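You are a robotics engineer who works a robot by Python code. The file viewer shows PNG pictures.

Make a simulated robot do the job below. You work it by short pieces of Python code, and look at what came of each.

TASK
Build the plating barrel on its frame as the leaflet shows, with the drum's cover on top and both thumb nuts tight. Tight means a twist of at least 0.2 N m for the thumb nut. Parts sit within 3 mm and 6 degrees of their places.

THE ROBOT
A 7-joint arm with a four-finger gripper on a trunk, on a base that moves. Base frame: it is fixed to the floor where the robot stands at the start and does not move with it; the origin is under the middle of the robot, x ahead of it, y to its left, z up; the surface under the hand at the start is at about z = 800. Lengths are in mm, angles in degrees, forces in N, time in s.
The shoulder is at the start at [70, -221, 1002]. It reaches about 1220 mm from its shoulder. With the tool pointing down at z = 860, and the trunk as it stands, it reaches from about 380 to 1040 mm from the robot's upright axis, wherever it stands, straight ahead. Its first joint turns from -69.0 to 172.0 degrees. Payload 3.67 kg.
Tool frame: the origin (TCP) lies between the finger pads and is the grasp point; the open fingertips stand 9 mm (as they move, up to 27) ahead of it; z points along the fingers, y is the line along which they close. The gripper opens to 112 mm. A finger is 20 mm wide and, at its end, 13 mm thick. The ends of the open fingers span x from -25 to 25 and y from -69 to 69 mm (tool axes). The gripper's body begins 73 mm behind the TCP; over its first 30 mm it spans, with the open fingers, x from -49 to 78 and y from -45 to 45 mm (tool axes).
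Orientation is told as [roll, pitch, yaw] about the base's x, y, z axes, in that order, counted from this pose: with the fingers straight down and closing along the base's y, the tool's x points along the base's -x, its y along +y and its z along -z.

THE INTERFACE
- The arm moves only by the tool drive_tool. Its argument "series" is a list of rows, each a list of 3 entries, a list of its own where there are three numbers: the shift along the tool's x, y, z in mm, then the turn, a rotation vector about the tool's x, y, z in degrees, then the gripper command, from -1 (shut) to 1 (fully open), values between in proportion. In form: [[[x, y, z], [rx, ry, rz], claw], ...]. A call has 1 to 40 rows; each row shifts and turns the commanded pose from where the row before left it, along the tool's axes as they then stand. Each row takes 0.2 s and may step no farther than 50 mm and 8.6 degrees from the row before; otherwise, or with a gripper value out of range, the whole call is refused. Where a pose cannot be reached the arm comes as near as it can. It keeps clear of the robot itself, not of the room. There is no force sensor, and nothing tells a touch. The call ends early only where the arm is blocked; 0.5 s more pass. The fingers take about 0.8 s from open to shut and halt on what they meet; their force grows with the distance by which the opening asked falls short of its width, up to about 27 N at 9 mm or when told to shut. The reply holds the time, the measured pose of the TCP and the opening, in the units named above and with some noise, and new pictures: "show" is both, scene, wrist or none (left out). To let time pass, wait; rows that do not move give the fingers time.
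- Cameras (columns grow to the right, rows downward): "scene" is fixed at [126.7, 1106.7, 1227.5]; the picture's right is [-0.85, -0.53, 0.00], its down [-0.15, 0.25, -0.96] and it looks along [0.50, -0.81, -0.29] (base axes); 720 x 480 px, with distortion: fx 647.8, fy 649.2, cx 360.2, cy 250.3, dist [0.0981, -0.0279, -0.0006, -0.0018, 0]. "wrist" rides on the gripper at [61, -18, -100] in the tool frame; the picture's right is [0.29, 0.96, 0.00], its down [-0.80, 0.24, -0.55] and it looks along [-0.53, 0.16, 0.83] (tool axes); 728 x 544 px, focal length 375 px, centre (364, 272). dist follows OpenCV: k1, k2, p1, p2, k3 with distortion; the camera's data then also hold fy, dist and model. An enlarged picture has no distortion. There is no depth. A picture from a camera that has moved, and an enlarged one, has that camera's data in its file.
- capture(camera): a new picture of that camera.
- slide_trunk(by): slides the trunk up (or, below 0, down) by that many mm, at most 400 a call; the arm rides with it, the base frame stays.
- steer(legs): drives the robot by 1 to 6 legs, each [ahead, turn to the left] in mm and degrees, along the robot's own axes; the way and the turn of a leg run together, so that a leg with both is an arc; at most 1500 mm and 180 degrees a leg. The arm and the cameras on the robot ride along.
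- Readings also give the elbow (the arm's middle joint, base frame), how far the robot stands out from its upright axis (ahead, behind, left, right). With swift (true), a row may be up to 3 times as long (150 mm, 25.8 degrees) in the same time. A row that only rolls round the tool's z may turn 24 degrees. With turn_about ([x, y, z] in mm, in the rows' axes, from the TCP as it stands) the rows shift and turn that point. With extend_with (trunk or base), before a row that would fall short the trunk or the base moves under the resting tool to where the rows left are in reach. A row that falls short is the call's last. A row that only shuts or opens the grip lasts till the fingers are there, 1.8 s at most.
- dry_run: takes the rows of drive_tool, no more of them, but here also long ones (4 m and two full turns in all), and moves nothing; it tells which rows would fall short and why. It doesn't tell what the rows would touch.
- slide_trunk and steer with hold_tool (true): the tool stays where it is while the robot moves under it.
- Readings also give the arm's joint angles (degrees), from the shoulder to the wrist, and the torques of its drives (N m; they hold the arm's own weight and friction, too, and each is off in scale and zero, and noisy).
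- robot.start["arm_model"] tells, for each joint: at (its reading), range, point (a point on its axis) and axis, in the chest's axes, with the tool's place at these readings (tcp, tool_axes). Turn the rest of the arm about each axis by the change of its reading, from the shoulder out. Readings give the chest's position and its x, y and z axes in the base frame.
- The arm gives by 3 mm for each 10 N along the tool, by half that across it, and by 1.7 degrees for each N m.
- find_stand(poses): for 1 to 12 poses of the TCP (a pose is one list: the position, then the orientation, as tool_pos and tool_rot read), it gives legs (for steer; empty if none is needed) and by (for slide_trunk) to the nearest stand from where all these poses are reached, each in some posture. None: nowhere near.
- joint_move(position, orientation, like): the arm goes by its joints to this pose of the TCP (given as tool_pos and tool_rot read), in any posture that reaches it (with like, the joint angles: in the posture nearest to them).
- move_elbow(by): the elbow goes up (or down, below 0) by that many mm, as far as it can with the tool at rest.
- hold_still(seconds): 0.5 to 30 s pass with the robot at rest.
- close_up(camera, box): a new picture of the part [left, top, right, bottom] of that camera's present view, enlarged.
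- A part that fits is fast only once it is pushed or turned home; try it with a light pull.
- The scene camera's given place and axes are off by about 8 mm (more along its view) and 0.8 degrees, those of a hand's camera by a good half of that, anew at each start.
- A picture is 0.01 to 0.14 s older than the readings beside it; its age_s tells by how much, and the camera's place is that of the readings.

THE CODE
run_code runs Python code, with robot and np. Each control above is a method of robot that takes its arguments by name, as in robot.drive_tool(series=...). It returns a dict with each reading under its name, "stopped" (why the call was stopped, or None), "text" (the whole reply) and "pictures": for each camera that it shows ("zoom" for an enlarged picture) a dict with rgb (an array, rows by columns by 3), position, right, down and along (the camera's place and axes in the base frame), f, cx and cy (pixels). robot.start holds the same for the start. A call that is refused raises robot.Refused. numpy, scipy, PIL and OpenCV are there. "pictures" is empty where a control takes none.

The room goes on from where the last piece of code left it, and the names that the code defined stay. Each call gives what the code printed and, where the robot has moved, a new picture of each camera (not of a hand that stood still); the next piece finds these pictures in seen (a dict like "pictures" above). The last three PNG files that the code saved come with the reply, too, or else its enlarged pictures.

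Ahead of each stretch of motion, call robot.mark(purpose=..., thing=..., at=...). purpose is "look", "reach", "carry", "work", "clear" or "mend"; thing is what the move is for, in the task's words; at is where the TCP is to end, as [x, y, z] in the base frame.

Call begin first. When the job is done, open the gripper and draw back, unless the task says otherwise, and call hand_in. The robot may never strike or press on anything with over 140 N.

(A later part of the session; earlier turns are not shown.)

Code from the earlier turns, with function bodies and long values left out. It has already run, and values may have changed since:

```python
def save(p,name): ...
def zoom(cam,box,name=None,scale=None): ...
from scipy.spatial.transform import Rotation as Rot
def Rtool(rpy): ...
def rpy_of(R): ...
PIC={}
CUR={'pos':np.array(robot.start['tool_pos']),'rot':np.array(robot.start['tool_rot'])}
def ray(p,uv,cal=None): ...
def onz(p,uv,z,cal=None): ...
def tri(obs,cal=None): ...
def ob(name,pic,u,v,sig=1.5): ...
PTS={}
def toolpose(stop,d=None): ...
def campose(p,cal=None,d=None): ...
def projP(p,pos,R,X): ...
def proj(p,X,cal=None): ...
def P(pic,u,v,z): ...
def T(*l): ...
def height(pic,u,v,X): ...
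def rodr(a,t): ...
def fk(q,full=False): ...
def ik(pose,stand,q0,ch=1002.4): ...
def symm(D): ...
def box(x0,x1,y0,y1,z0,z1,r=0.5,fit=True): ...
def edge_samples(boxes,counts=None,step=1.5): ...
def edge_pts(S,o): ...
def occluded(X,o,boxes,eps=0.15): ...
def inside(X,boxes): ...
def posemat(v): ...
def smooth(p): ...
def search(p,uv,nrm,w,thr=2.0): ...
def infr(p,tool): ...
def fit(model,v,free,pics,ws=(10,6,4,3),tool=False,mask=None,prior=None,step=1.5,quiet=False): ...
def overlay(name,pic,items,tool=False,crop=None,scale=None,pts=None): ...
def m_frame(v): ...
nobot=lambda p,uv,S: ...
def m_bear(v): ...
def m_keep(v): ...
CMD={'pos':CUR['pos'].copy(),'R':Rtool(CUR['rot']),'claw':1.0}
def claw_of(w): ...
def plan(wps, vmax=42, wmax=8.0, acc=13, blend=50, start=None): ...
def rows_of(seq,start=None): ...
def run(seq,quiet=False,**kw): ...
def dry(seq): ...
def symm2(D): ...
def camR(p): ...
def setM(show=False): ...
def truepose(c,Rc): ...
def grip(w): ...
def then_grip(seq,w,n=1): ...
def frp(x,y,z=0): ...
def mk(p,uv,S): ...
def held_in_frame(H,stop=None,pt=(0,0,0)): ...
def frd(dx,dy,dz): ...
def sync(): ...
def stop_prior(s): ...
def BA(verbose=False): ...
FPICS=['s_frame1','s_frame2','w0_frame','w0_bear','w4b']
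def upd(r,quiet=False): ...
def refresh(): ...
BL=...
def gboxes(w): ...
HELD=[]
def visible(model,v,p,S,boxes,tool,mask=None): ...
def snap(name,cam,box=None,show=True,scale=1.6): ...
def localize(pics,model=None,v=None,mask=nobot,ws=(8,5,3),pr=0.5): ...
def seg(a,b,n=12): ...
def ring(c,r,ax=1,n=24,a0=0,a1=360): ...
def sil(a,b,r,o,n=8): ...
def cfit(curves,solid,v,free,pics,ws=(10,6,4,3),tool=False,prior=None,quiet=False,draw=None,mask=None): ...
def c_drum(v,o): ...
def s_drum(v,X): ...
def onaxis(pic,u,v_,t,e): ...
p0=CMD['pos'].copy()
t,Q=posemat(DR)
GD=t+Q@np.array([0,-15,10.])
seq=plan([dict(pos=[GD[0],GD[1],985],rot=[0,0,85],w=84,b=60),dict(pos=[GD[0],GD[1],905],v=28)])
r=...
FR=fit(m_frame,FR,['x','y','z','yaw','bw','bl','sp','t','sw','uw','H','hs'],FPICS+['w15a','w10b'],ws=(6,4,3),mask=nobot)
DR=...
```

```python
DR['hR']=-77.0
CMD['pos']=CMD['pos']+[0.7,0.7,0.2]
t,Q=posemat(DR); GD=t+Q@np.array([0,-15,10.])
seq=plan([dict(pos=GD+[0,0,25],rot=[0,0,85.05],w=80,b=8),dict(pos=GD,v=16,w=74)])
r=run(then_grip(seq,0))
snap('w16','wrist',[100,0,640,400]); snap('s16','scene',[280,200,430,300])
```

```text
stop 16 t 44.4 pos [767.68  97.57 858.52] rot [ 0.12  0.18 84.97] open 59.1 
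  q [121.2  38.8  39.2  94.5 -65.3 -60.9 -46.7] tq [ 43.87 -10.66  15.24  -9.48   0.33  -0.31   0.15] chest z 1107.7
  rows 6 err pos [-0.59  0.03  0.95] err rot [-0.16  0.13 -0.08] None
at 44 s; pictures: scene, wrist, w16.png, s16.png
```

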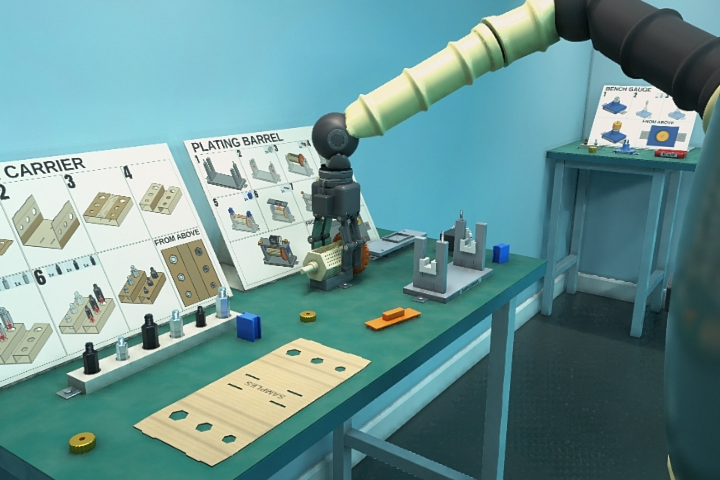

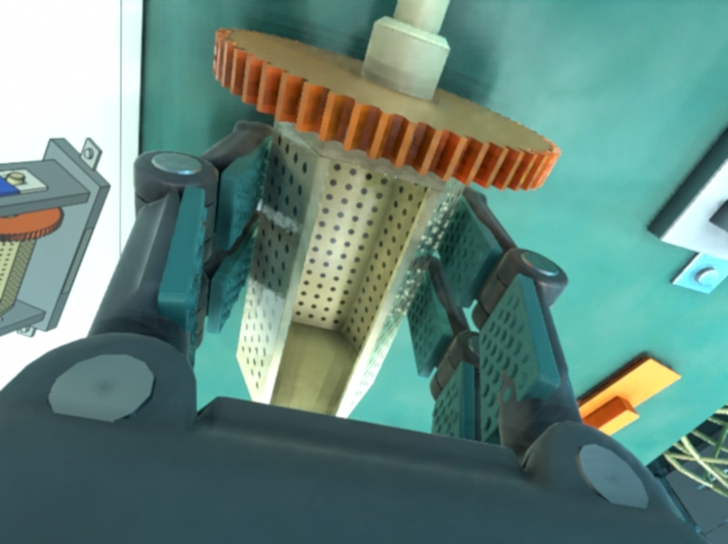

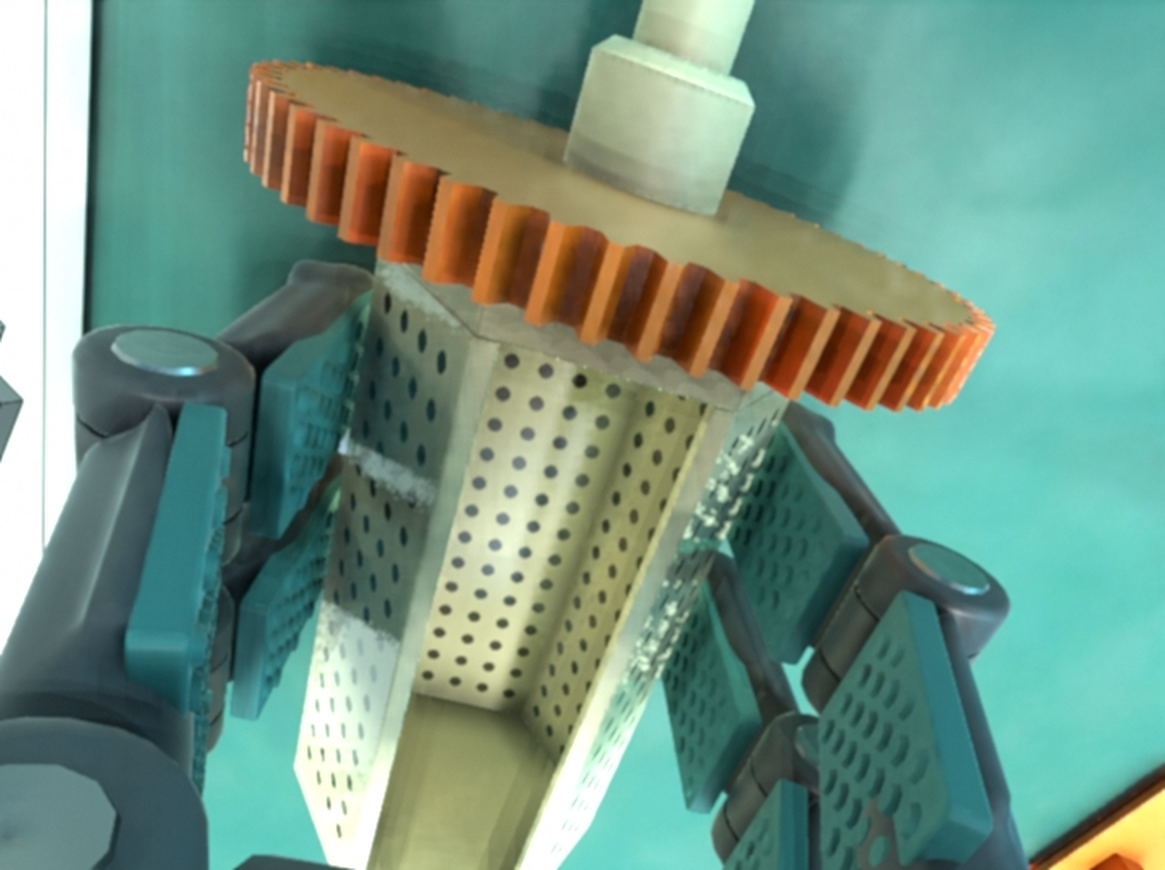

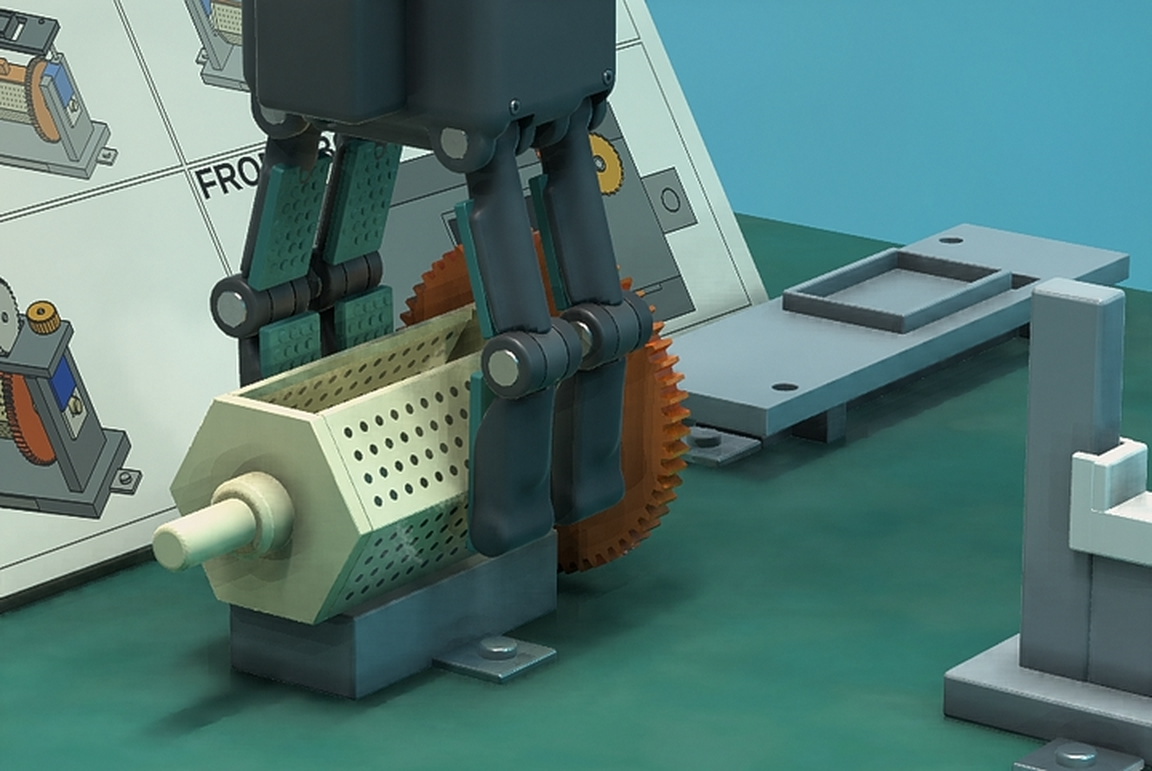

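```python
t,Q=toolpose(CUR['stop']); h,Rh=posemat(DR); a=Q.T@(h-t); e=Rot.from_matrix(Q.T@Rh).as_euler('xyz',degrees=True)
HD=dict(DR,x=a[0],y=a[1],z=a[2],roll=e[0],pitch=e[1],yaw=e[2]); print(a,e)
HD=cfit(c_drum,s_drum,HD,['x','y','z','yaw','pitch'],['w16','s16'],ws=(8,6,4,3),tool=True,prior={'yaw':1,'pitch':1})
def tool_for(H,pos_local,yaw_local=0,pt=(0,0,0),R=None):
    # TCP position that puts the held model's point pt at pos_local (frame axes), for tool rotation R
    h,Rh=posemat(H); return frp(*pos_local)-R@(h+Rh@np.array(pt,float))
RD=Rtool([0,0,FR['yaw']+90])
tg=tool_for(HD,(0,7.45,89),R=RD); print(tg)
p0=CMD['pos'].copy()
seq=plan([dict(pos=[p0[0],p0[1],985],b=50),dict(pos=[tg[0],tg[1],990],R=RD,b=25),dict(pos=tg+[0,0,45],v=25,b=0),dict(pos=tg,v=16)],acc=11,vmax=36)
for q in seq: print(q[0],end=' ')
dry(seq)
robot.mark(purpose='carry',thing='drum',at=list(tg-[0,0,26]))
r=run(seq)
snap('w17','wrist',[100,0,640,400]); snap('s17','scene',[395,200,515,290])
```

```text
[-15.05  -0.59  10.91] [-179.82    0.12  -90.08]
{'x': -15.0, 'y': 0.18, 'z': 10.87, 'yaw': -89.91, 'pitch': -0.01} n [113, 229] med 0.52
[572.85 -13.66 899.03]
[768.27  97.54 862.61] [768.27  97.54 877.75] [768.27  97.54 902.98] [768.25  97.53 936.59] [760.09  92.89 969.17] [734.42  78.28 985.18] [704.5   61.25 986.63] [674.53  44.2  987.4 ] [644.57  27.15 988.16] [614.61  10.1  988.93] [586.47  -5.91 988.66] [573.09 -13.53 971.57] [572.85 -13.66 949.16] [572.85 -13.66 933.37] [572.85 -13.66 918.05] [572.85 -13.66 904.08] [572.85 -13.66 899.03] dry 17 every row is in reach
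stop 17 t 48.2 pos [573.84 -14.79 898.96] rot [ 0.16  0.04 84.96] open 59.1 
  q [143.1  63.3  27.2 119.9 -77.1 -69.2 -43.1] tq [ 29.14 -25.22  16.37  -6.85   0.15  -0.27   0.12] chest z 1105.3
  rows 17 err pos [ 0.99 -1.12 -0.07] err rot [-0.03  0.16 -0.07] None
at 48 s; pictures: scene, wrist, w17.png, s17.png
```

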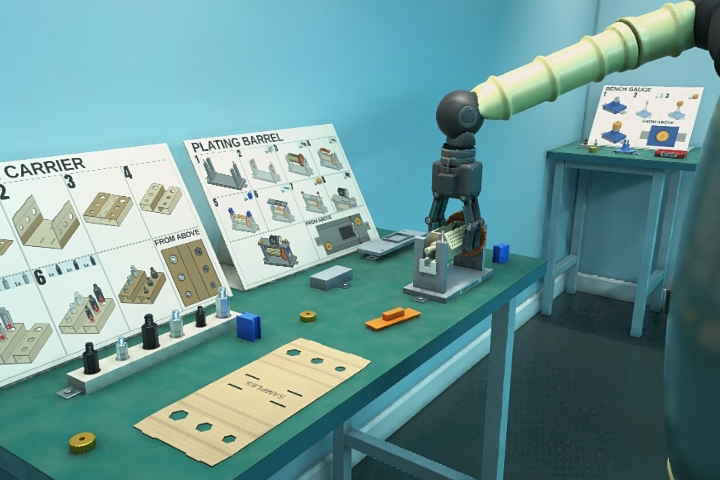

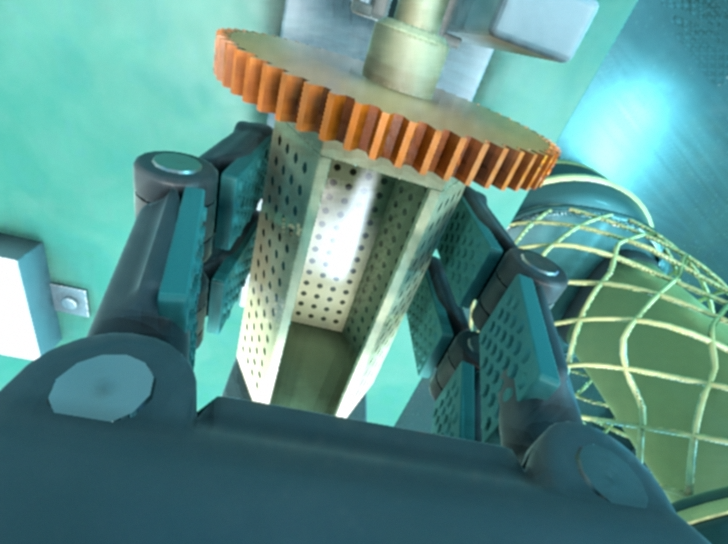

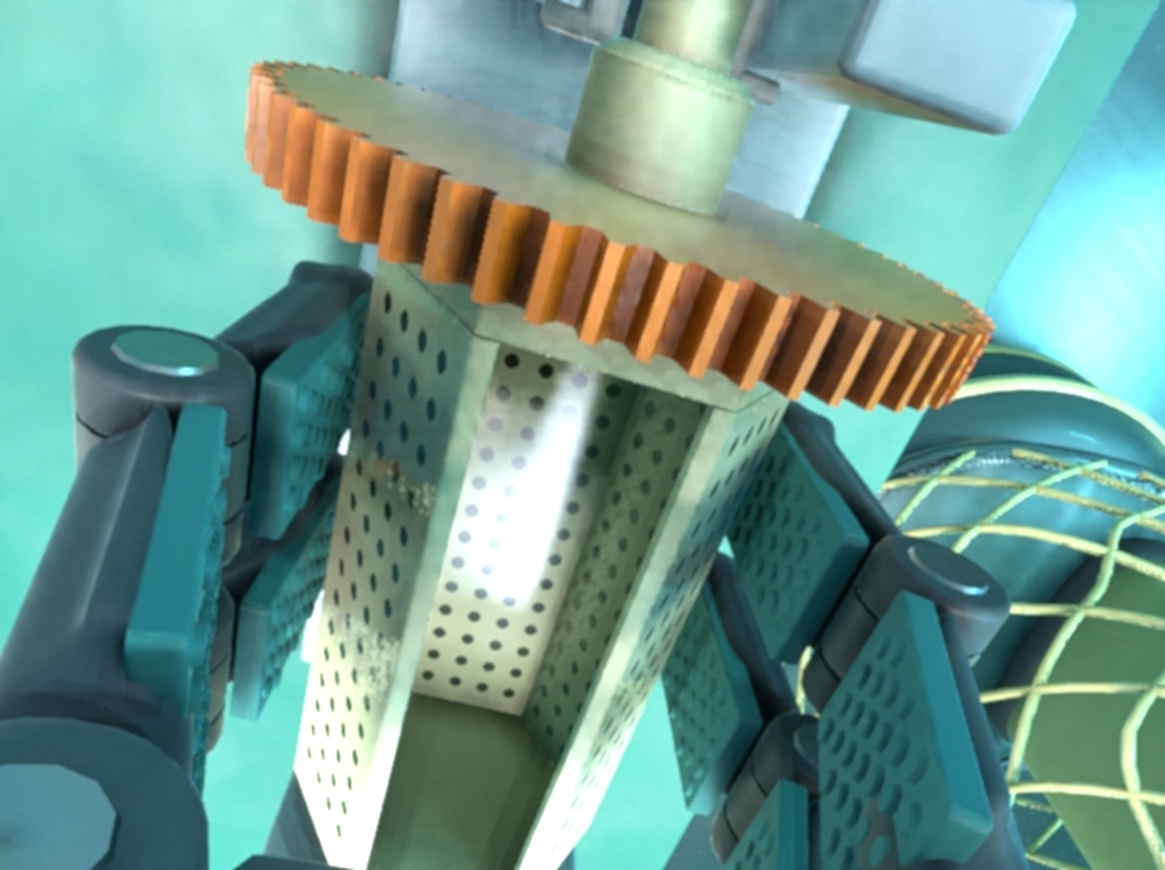

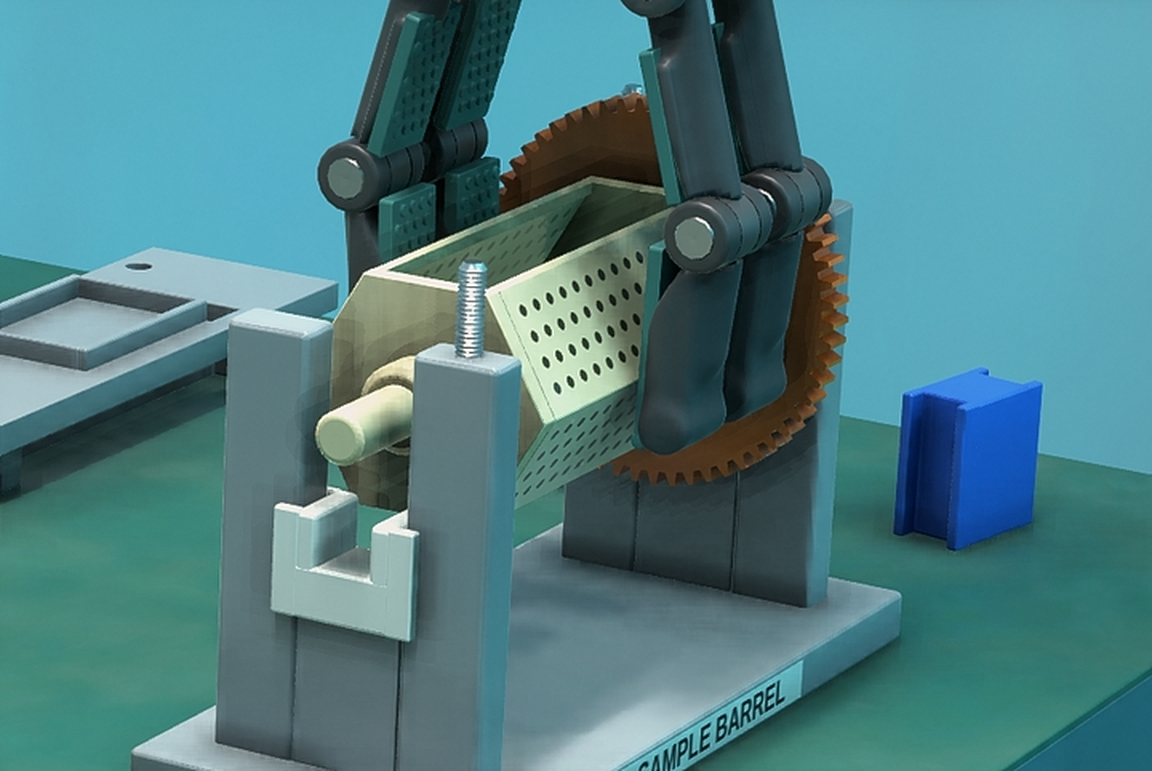

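```python
def m_drumbox(v): return [box(-31,31,-53,53,-27,27),box(-46,46,-64.5,-52,-46,46),box(-10.5,10.5,-77.5,62.5,-10.5,10.5),box(-6.5,6.5,-103,88.5,-6.5,6.5)]
HELD[:]=[(m_drumbox,HD)]
snap('w17a','wrist',[270,0,610,120]); snap('w17b','wrist',[0,220,160,380],show=False)
localize(['w17a'])
print(held_in_frame(HD))
print('tabD pred',proj(PIC['w17b'],PTS['tabD']))
# independent check from the scene camera: drum in world, free x and z only
t,Q=toolpose(CUR['stop']); h,Rh=posemat(HD); a=t+Q@h; e=Rot.from_matrix(Q@Rh).as_euler('xyz',degrees=True)
DW=dict(HD,x=a[0],y=a[1],z=a[2],roll=e[0],pitch=e[1],yaw=e[2])
def fmask(p,uv,X):
    t,Q=posemat(DW); f,Rf=posemat(FR); pos,R=campose(p); Xl=((X@Q.T+t)-f)@Rf
    return ~occluded(Xl,Rf.T@(pos-f),m_frame(FR)+[box(-26,-19,77,83,100,130)],eps=-0.6)
DW2=cfit(c_drum,s_drum,DW,['x','z'],['s17'],ws=(5,4,3),mask=fmask,draw={'b.png':'s17'}); print(a)
BR=dict(BL,x=frp(0,-80)[0],y=frp(0,-80)[1])
overlay('a.png','w17a',[(m_frame,FR),(m_bear,BR)])
```

```text
localize shift [-0.12  0.67  1.03] pos [573.72 -14.12 899.99] err [ 0.87 -0.45  0.96]
(array([ 0.89,  7.07, 89.95]), array([ 0.13,  0.17, -0.16]))
tabD pred [[243.77 281.24]]
{'x': 573.49, 'z': 888.55} n [162] med 0.21
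[574.83   0.84 889.11]
at 48 s; pictures: w17a.png, b.png, a.png
```

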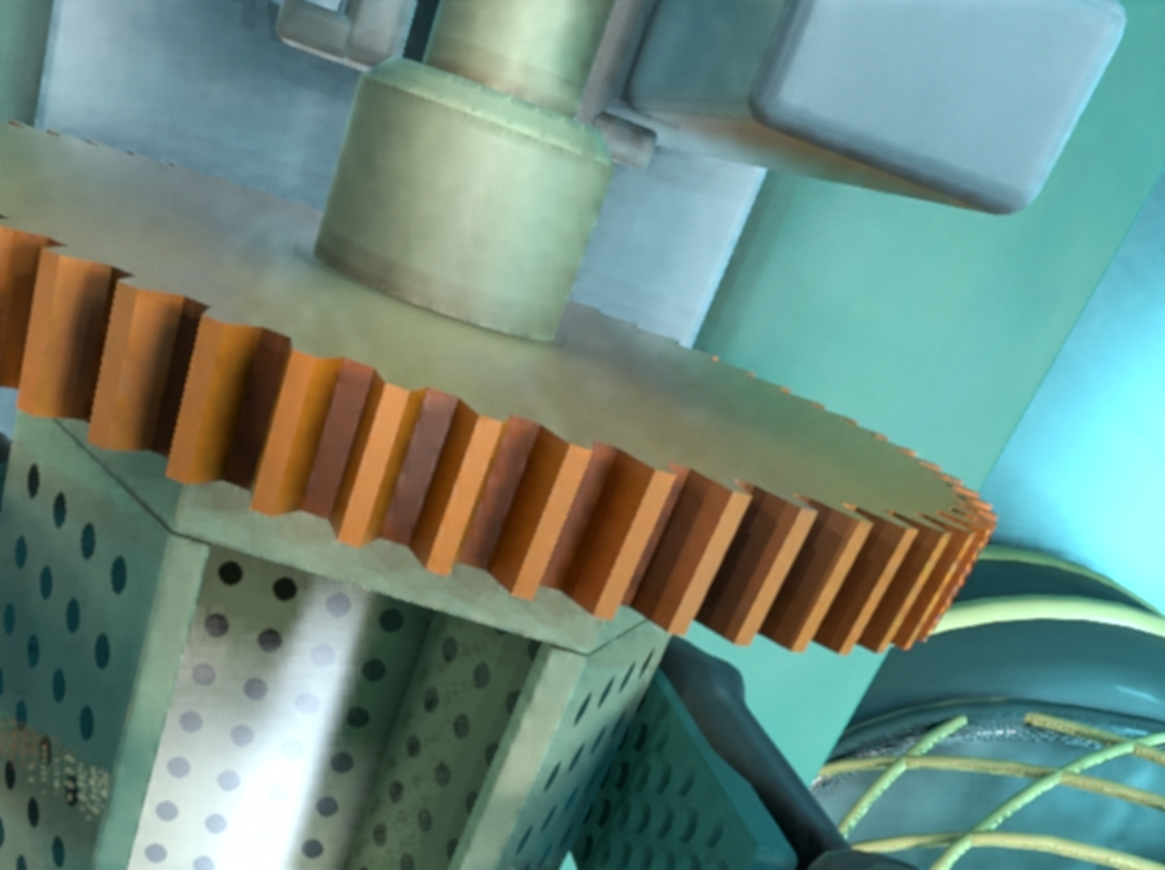

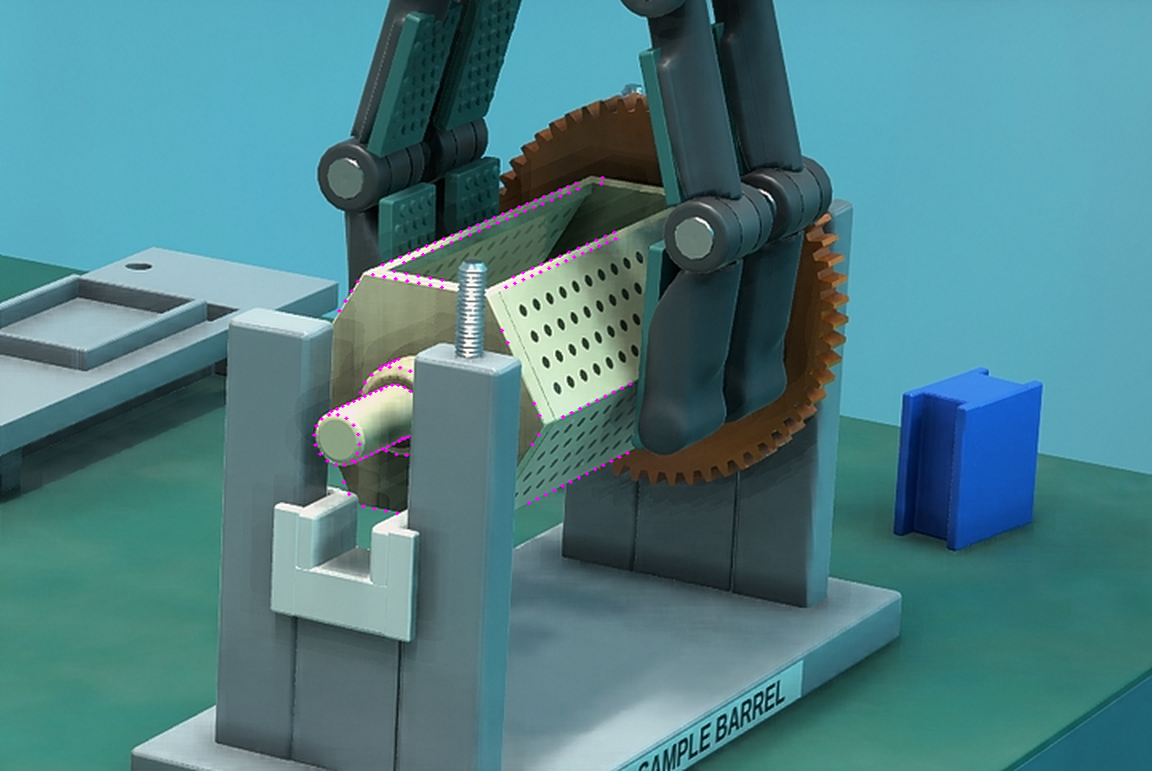

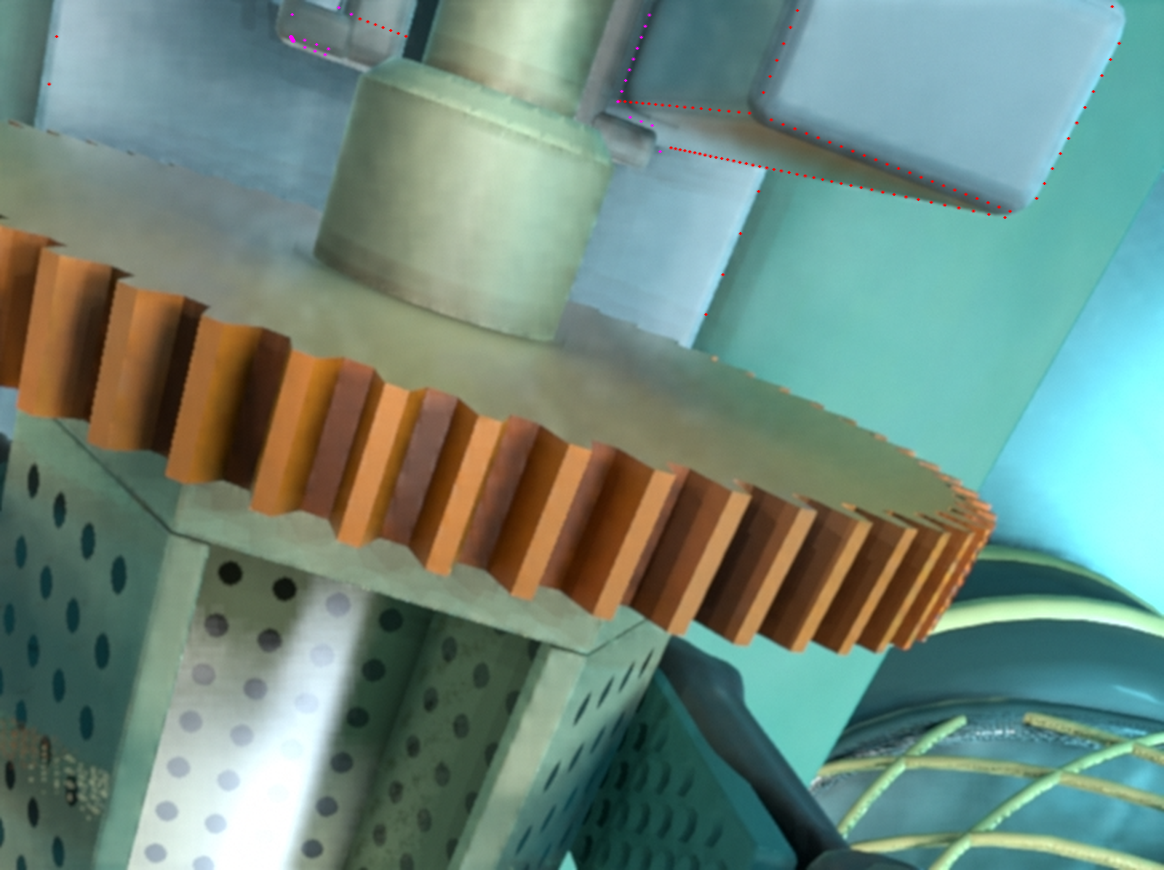

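```python
snap('s17a','scene',[405,140,525,220],show=False)
t,Q=toolpose(CUR['stop'])
overlay('a.png','s17a',[],pts=np.array([PTS[n] for n in PTS if n.startswith('T:scr')]+[[-26.37,28.1,-78.25]])@Q.T+t)
print(proj(PIC['s17a'],np.array([PTS['T:scr%d'%i] for i in (1,2,3,4)])@Q.T+t)*1.6)
overlay('b.png','w17b',[],pts=PTS['tabD'][None])
```

```text
[[650.48 279.87]
 [740.09 251.87]
 [637.93 501.31]
 [726.96 468.18]]
at 48 s; pictures: a.png, b.png
```

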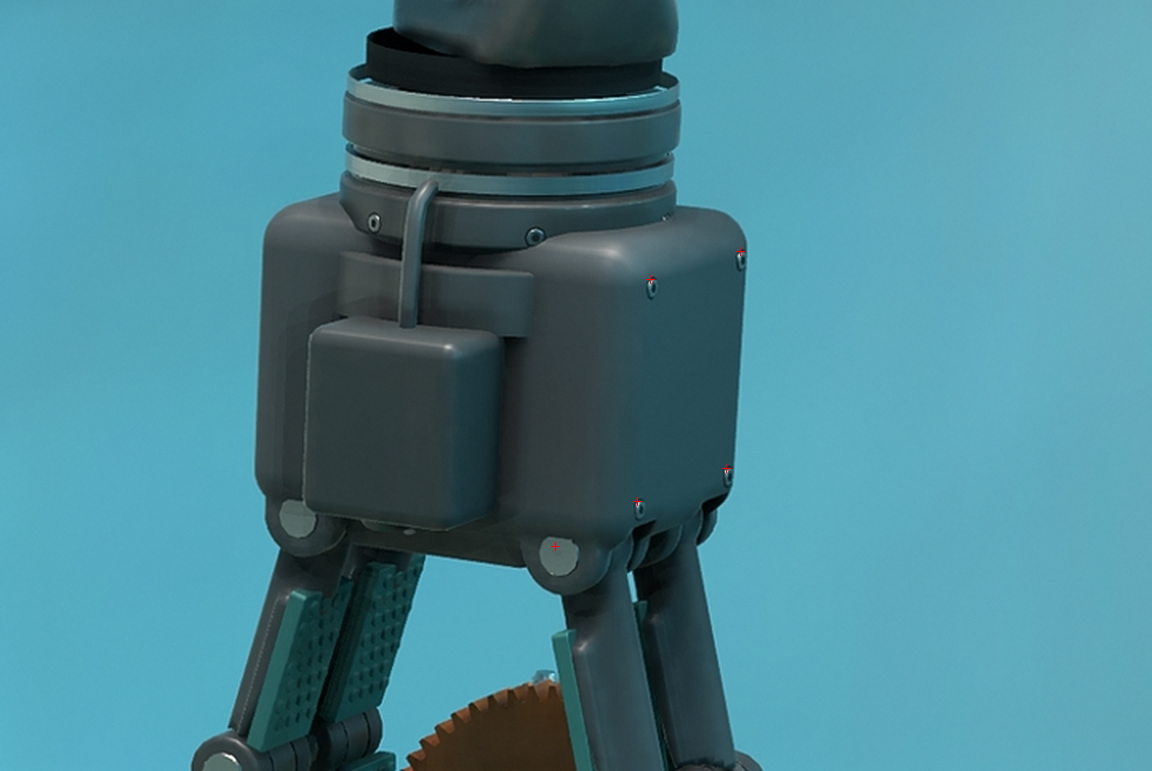

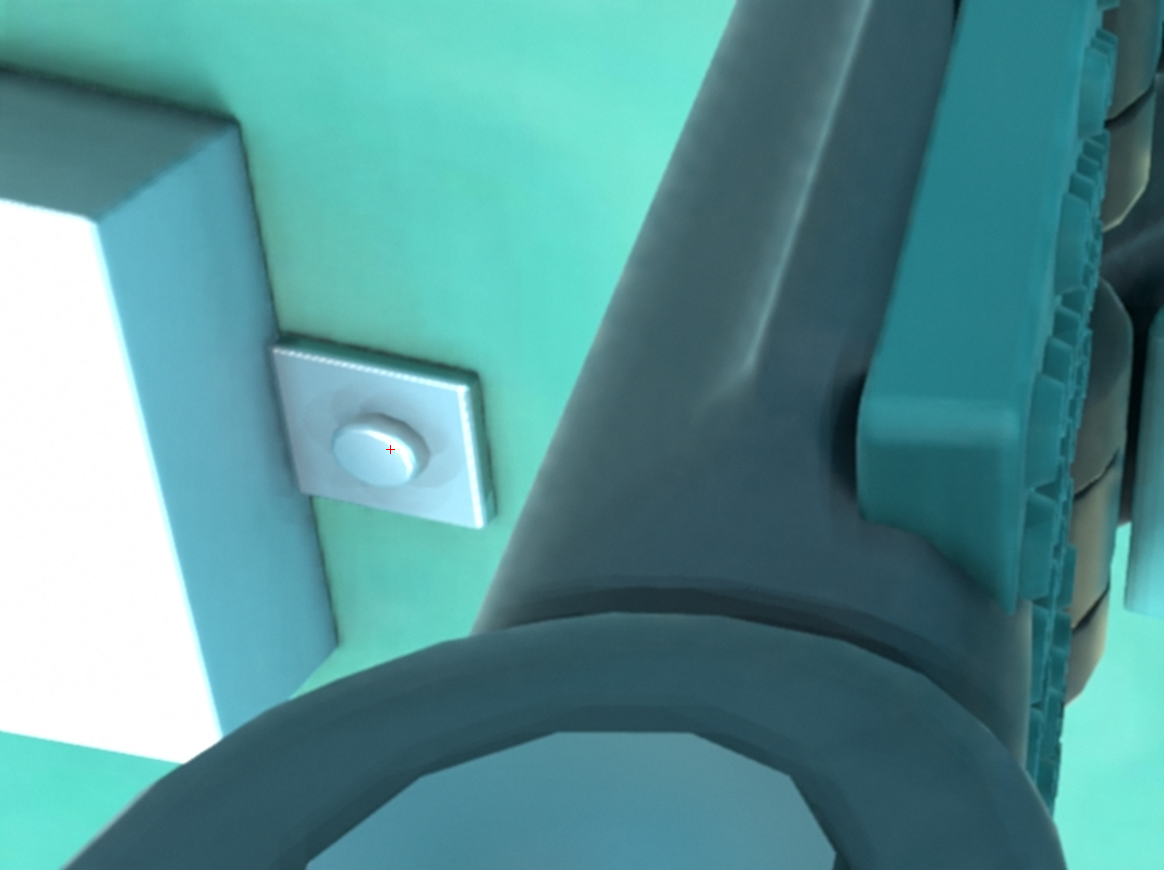

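```python
for n,l in {'T:scr1':[('s17a',652,287)],'T:scr2':[('s17a',741,260)],'T:scr3':[('s17a',640,508)],'T:scr4':[('s17a',728,476)],'tabD':[('w17b',374,455,3)]}.items():
    for o in l: ob(n,*o)
p0=CMD['pos'].copy()
seq=plan([dict(pos=p0+frd(0.1,0.6,-5),v=8,b=2),dict(pos=p0+frd(0.1,0.6,-25.3),v=6)])
r=run(seq); print(held_in_frame(HD))
snap('w18a','wrist',[270,0,610,120]); snap('s18','scene',[395,205,515,290])
```

```text
stop 18 t 49.5 pos [573.38 -14.08 873.34] rot [ 0.15  0.11 84.96] open 59.1 
  q [140.5  63.2  27.1 120.  -79.  -67.1 -42.3] tq [ 28.64 -23.28  15.34  -5.99   0.32  -0.24   0.08] chest z 1105.4
  rows 5 err pos [ 0.38 -1.   -0.39] err rot [-0.1   0.16 -0.07] None
(array([ 0.56,  7.06, 63.28]), array([ 0.06,  0.16, -0.16]))
at 50 s; pictures: scene, wrist, w18a.png, s18.png
```

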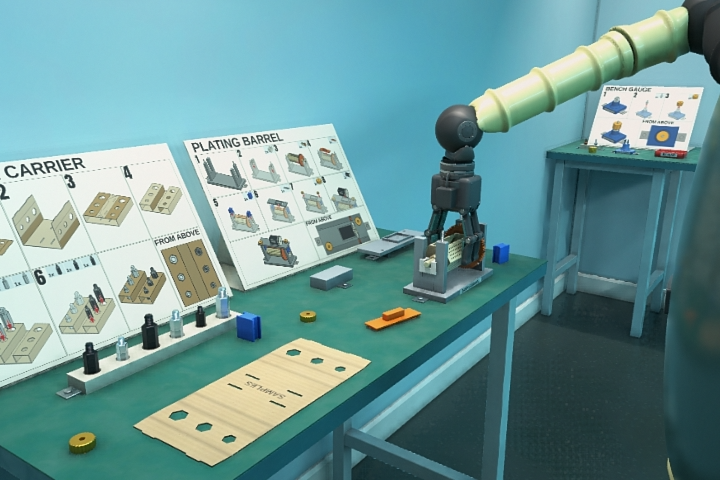

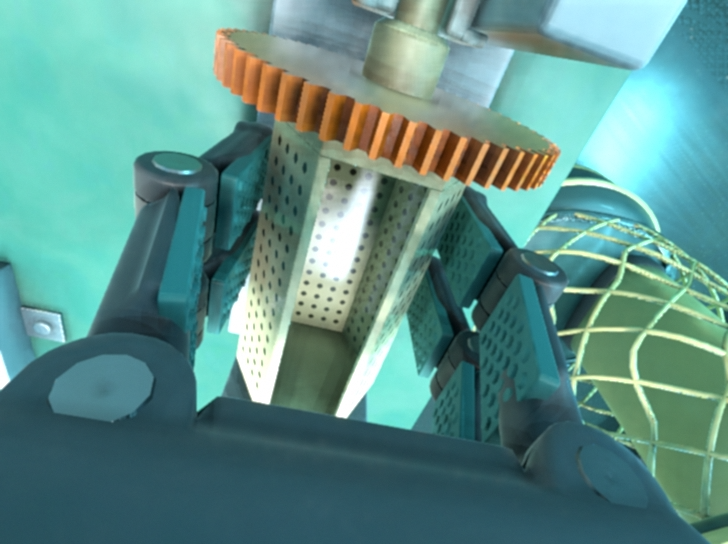

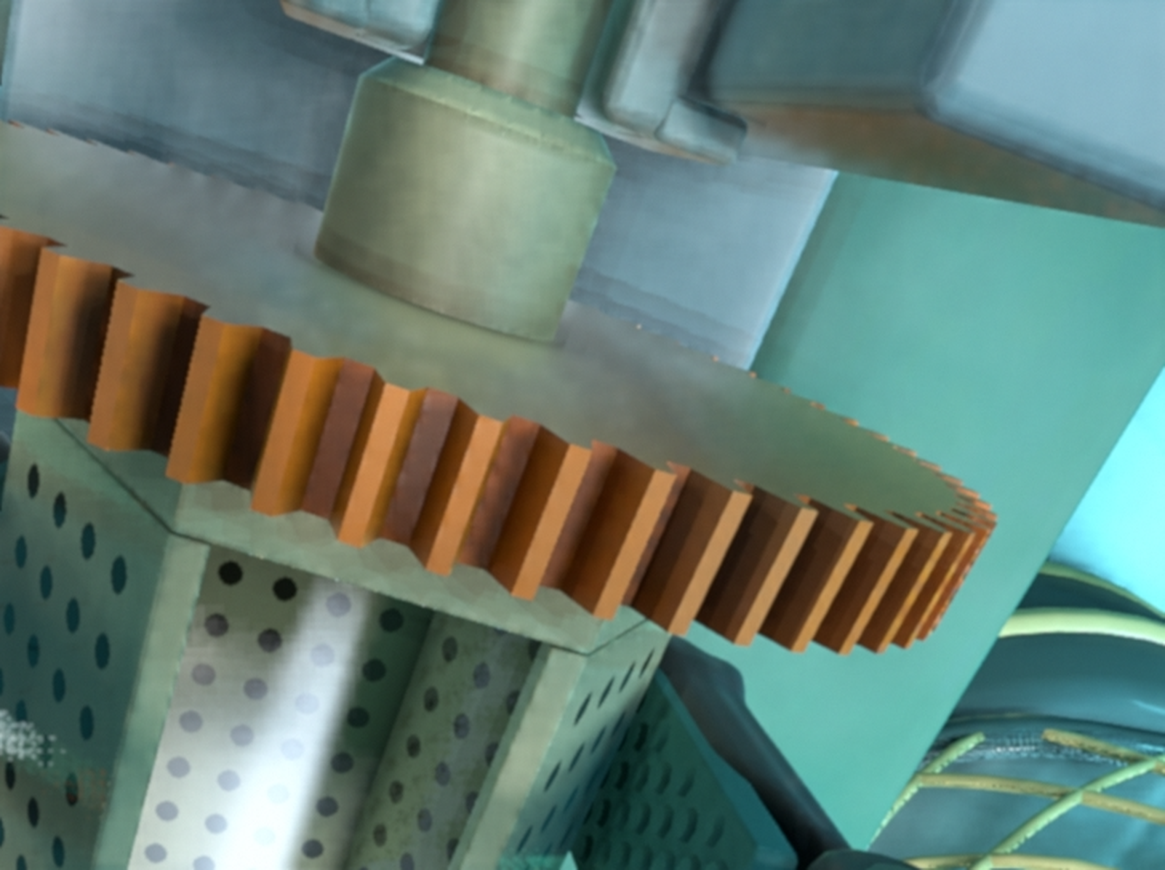

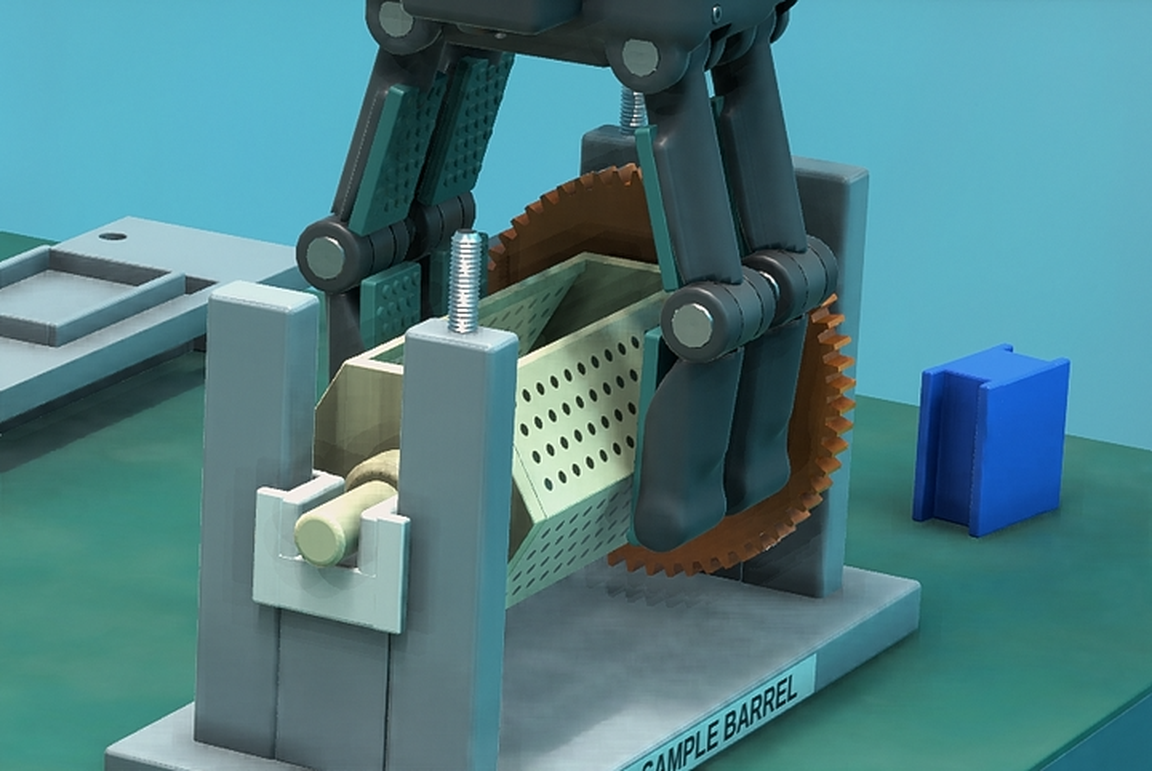

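```python
def m_cover(v):
    return [box(-v['W']/2,v['W']/2,-v['L']/2,v['L']/2,-v['tp'],0,0.4),box(-v['hw']/2,v['hw']/2,-v['hl']/2,v['hl']/2,0,v['hh'],0.6),box(-v['pw']/2,v['pw']/2,-v['pl']/2,v['pl']/2,-v['tp']-v['ph'],-v['tp'],0.3)]
c=np.mean([PTS['cov'+k] for k in 'ABCD'],0); print(c)
CV=dict(x=c[0],y=c[1],z=c[2],yaw=-19.1,W=30,L=102,tp=2.5,hw=12,hl=38,hh=11,pw=23,pl=93,ph=4)
CV=fit(m_cover,CV,['x','y','z','yaw','W','L','tp','hw','hl','hh'],['s_cover','w0_cover','w4a','w1_a'],ws=(8,6,4,3))
snap('s_cov2','scene',[360,295,425,338],scale=1.6)
overlay('a.png','s_cov2',[(m_cover,CV)])
```

```text
[579.97 215.41 806.41]
{'x': 580.06, 'y': 215.44, 'z': 806.7, 'yaw': -19.25, 'W': 30.11, 'L': 102.1, 'tp': 0.55, 'hw': 11.89, 'hl': 39.36, 'hh': 11.6} n [292, 255, 214, 124] med 0.36
at 50 s; pictures: s_cov2.png, a.png
```

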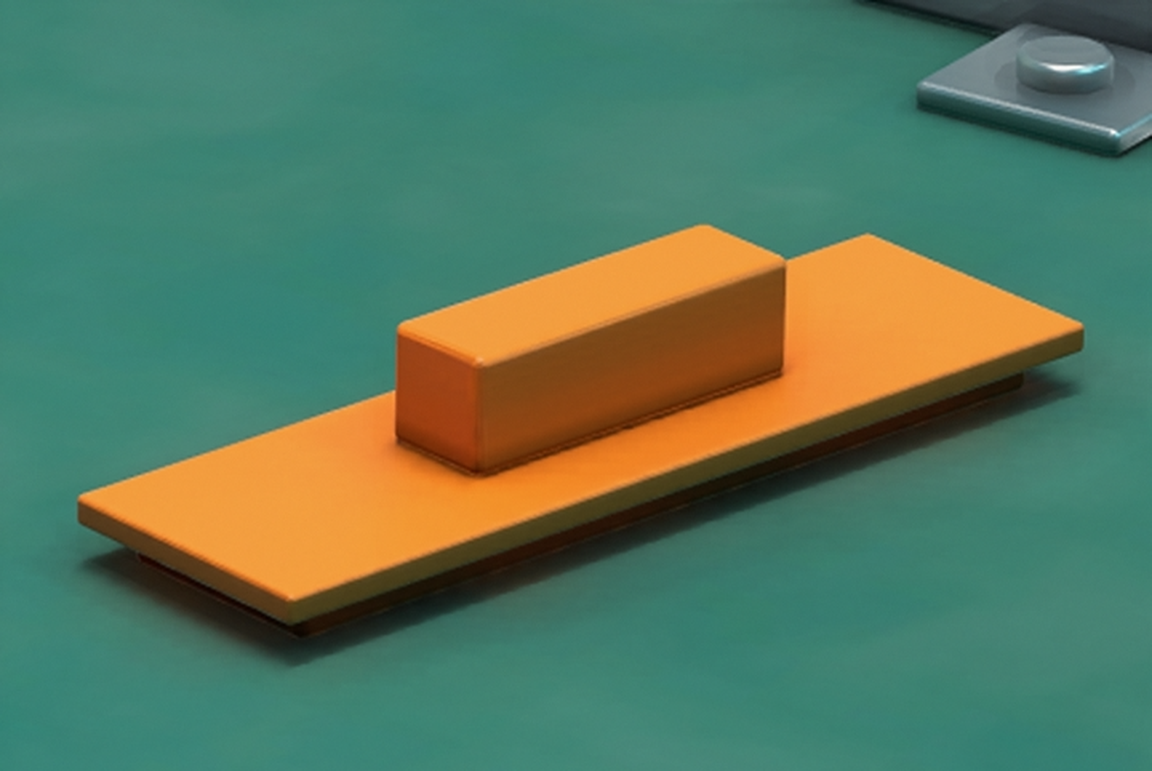

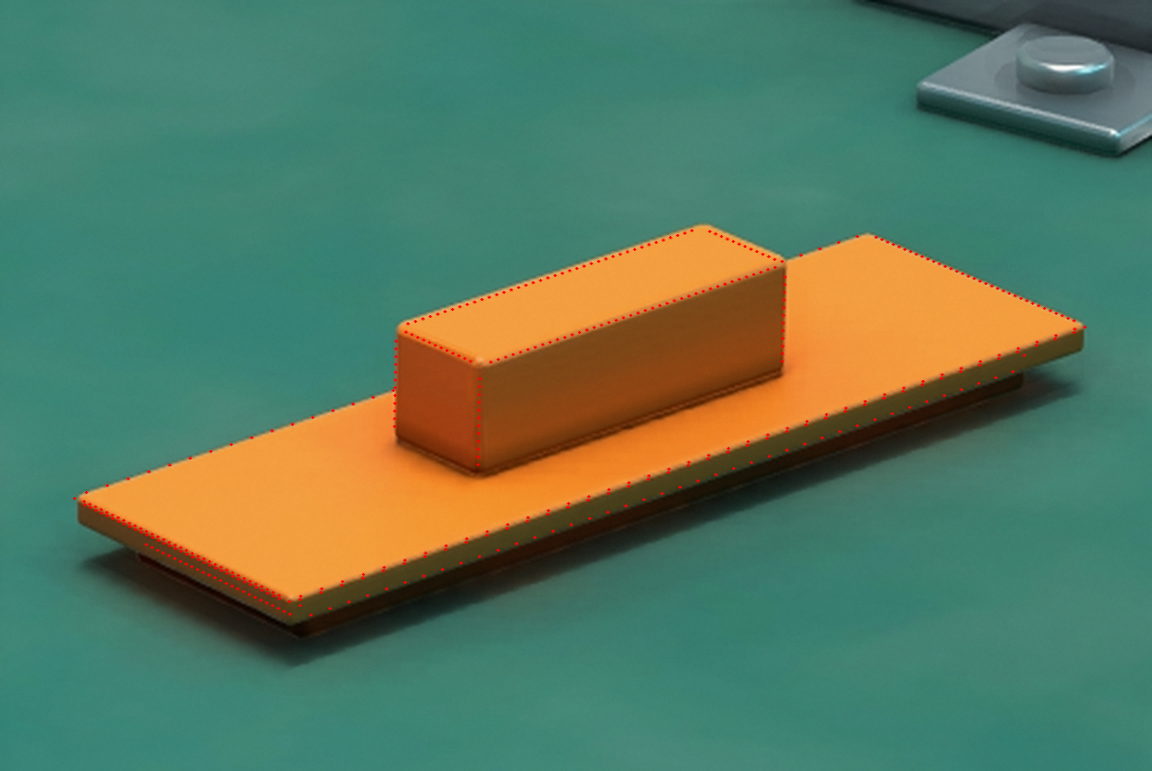

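```python
CV.update(tp=3,z=806.6,hh=11.8,ph=3.6)
HELD[:]=[]
p0=CMD['pos'].copy()
robot.mark(purpose='clear',thing='drum',at=[p0[0],p0[1],965])
r=run([(p0,CMD['R'],claw_of(w)) for w in (58,66,76,76)])
GC=np.array([CV['x'],CV['y'],835.7])
seq=plan([dict(pos=[p0[0],p0[1],975],b=40,w=76),dict(pos=[GC[0],GC[1],972],rot=[0,0,CV['yaw']+90],w=36,b=60),dict(pos=GC+[0,0,30],v=30,w=32)])
for q in seq: print(q[0],round((q[2]+1)*56),end=' ')
robot.mark(purpose='reach',thing="drum's cover",at=list(GC))
r=run(seq)
snap('w20','wrist',[190,30,550,330]); snap('s20','scene',[395,205,515,290]); snap('s20b','scene',[345,265,465,345],show=False)
```

```text
stop 19 t 50.9 pos [573.32 -14.49 874.18] rot [ 0.18  0.09 84.94] open 75.6 
  q [140.6  63.3  27.1 119.9 -79.  -67.1 -42.4] tq [ 28.28 -24.75  15.91  -6.53   0.18  -0.27   0.09] chest z 1105.3
  rows 4 err pos [ 0.32 -1.42  0.45] err rot [-0.07  0.19 -0.09] None
[573.   -13.08 879.6 ] 76 [573.   -13.08 897.19] 76 [573.   -13.08 926.52] 76 [573.27  -4.37 963.51] 76 [574.41  32.57 974.4 ] 68 [575.64  72.44 973.88] 61 [576.87 112.32 973.35] 54 [578.11 152.19 972.83] 47 [579.25 189.33 965.4 ] 39 [579.87 209.34 944.25] 35 [580.06 215.35 916.58] 34 [580.06 215.44 889.16] 33 [580.06 215.44 871.57] 32 [580.06 215.44 865.7 ] 32 stop 20 t 54.8 pos [579.5  215.77 865.09] rot [-0.03 -0.1  71.01] open 32.7 
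  q [130.8  37.   36.8 123.  -73.  -53.4  -5.8] tq [ 36.41 -10.04  13.34  -8.01   0.18  -0.13   0.13] chest z 1107.6
  rows 14 err pos [-0.56  0.33 -0.61] err rot [ 0.09 -0.06  0.25] None
at 55 s; pictures: scene, wrist, w20.png, s20.png
```

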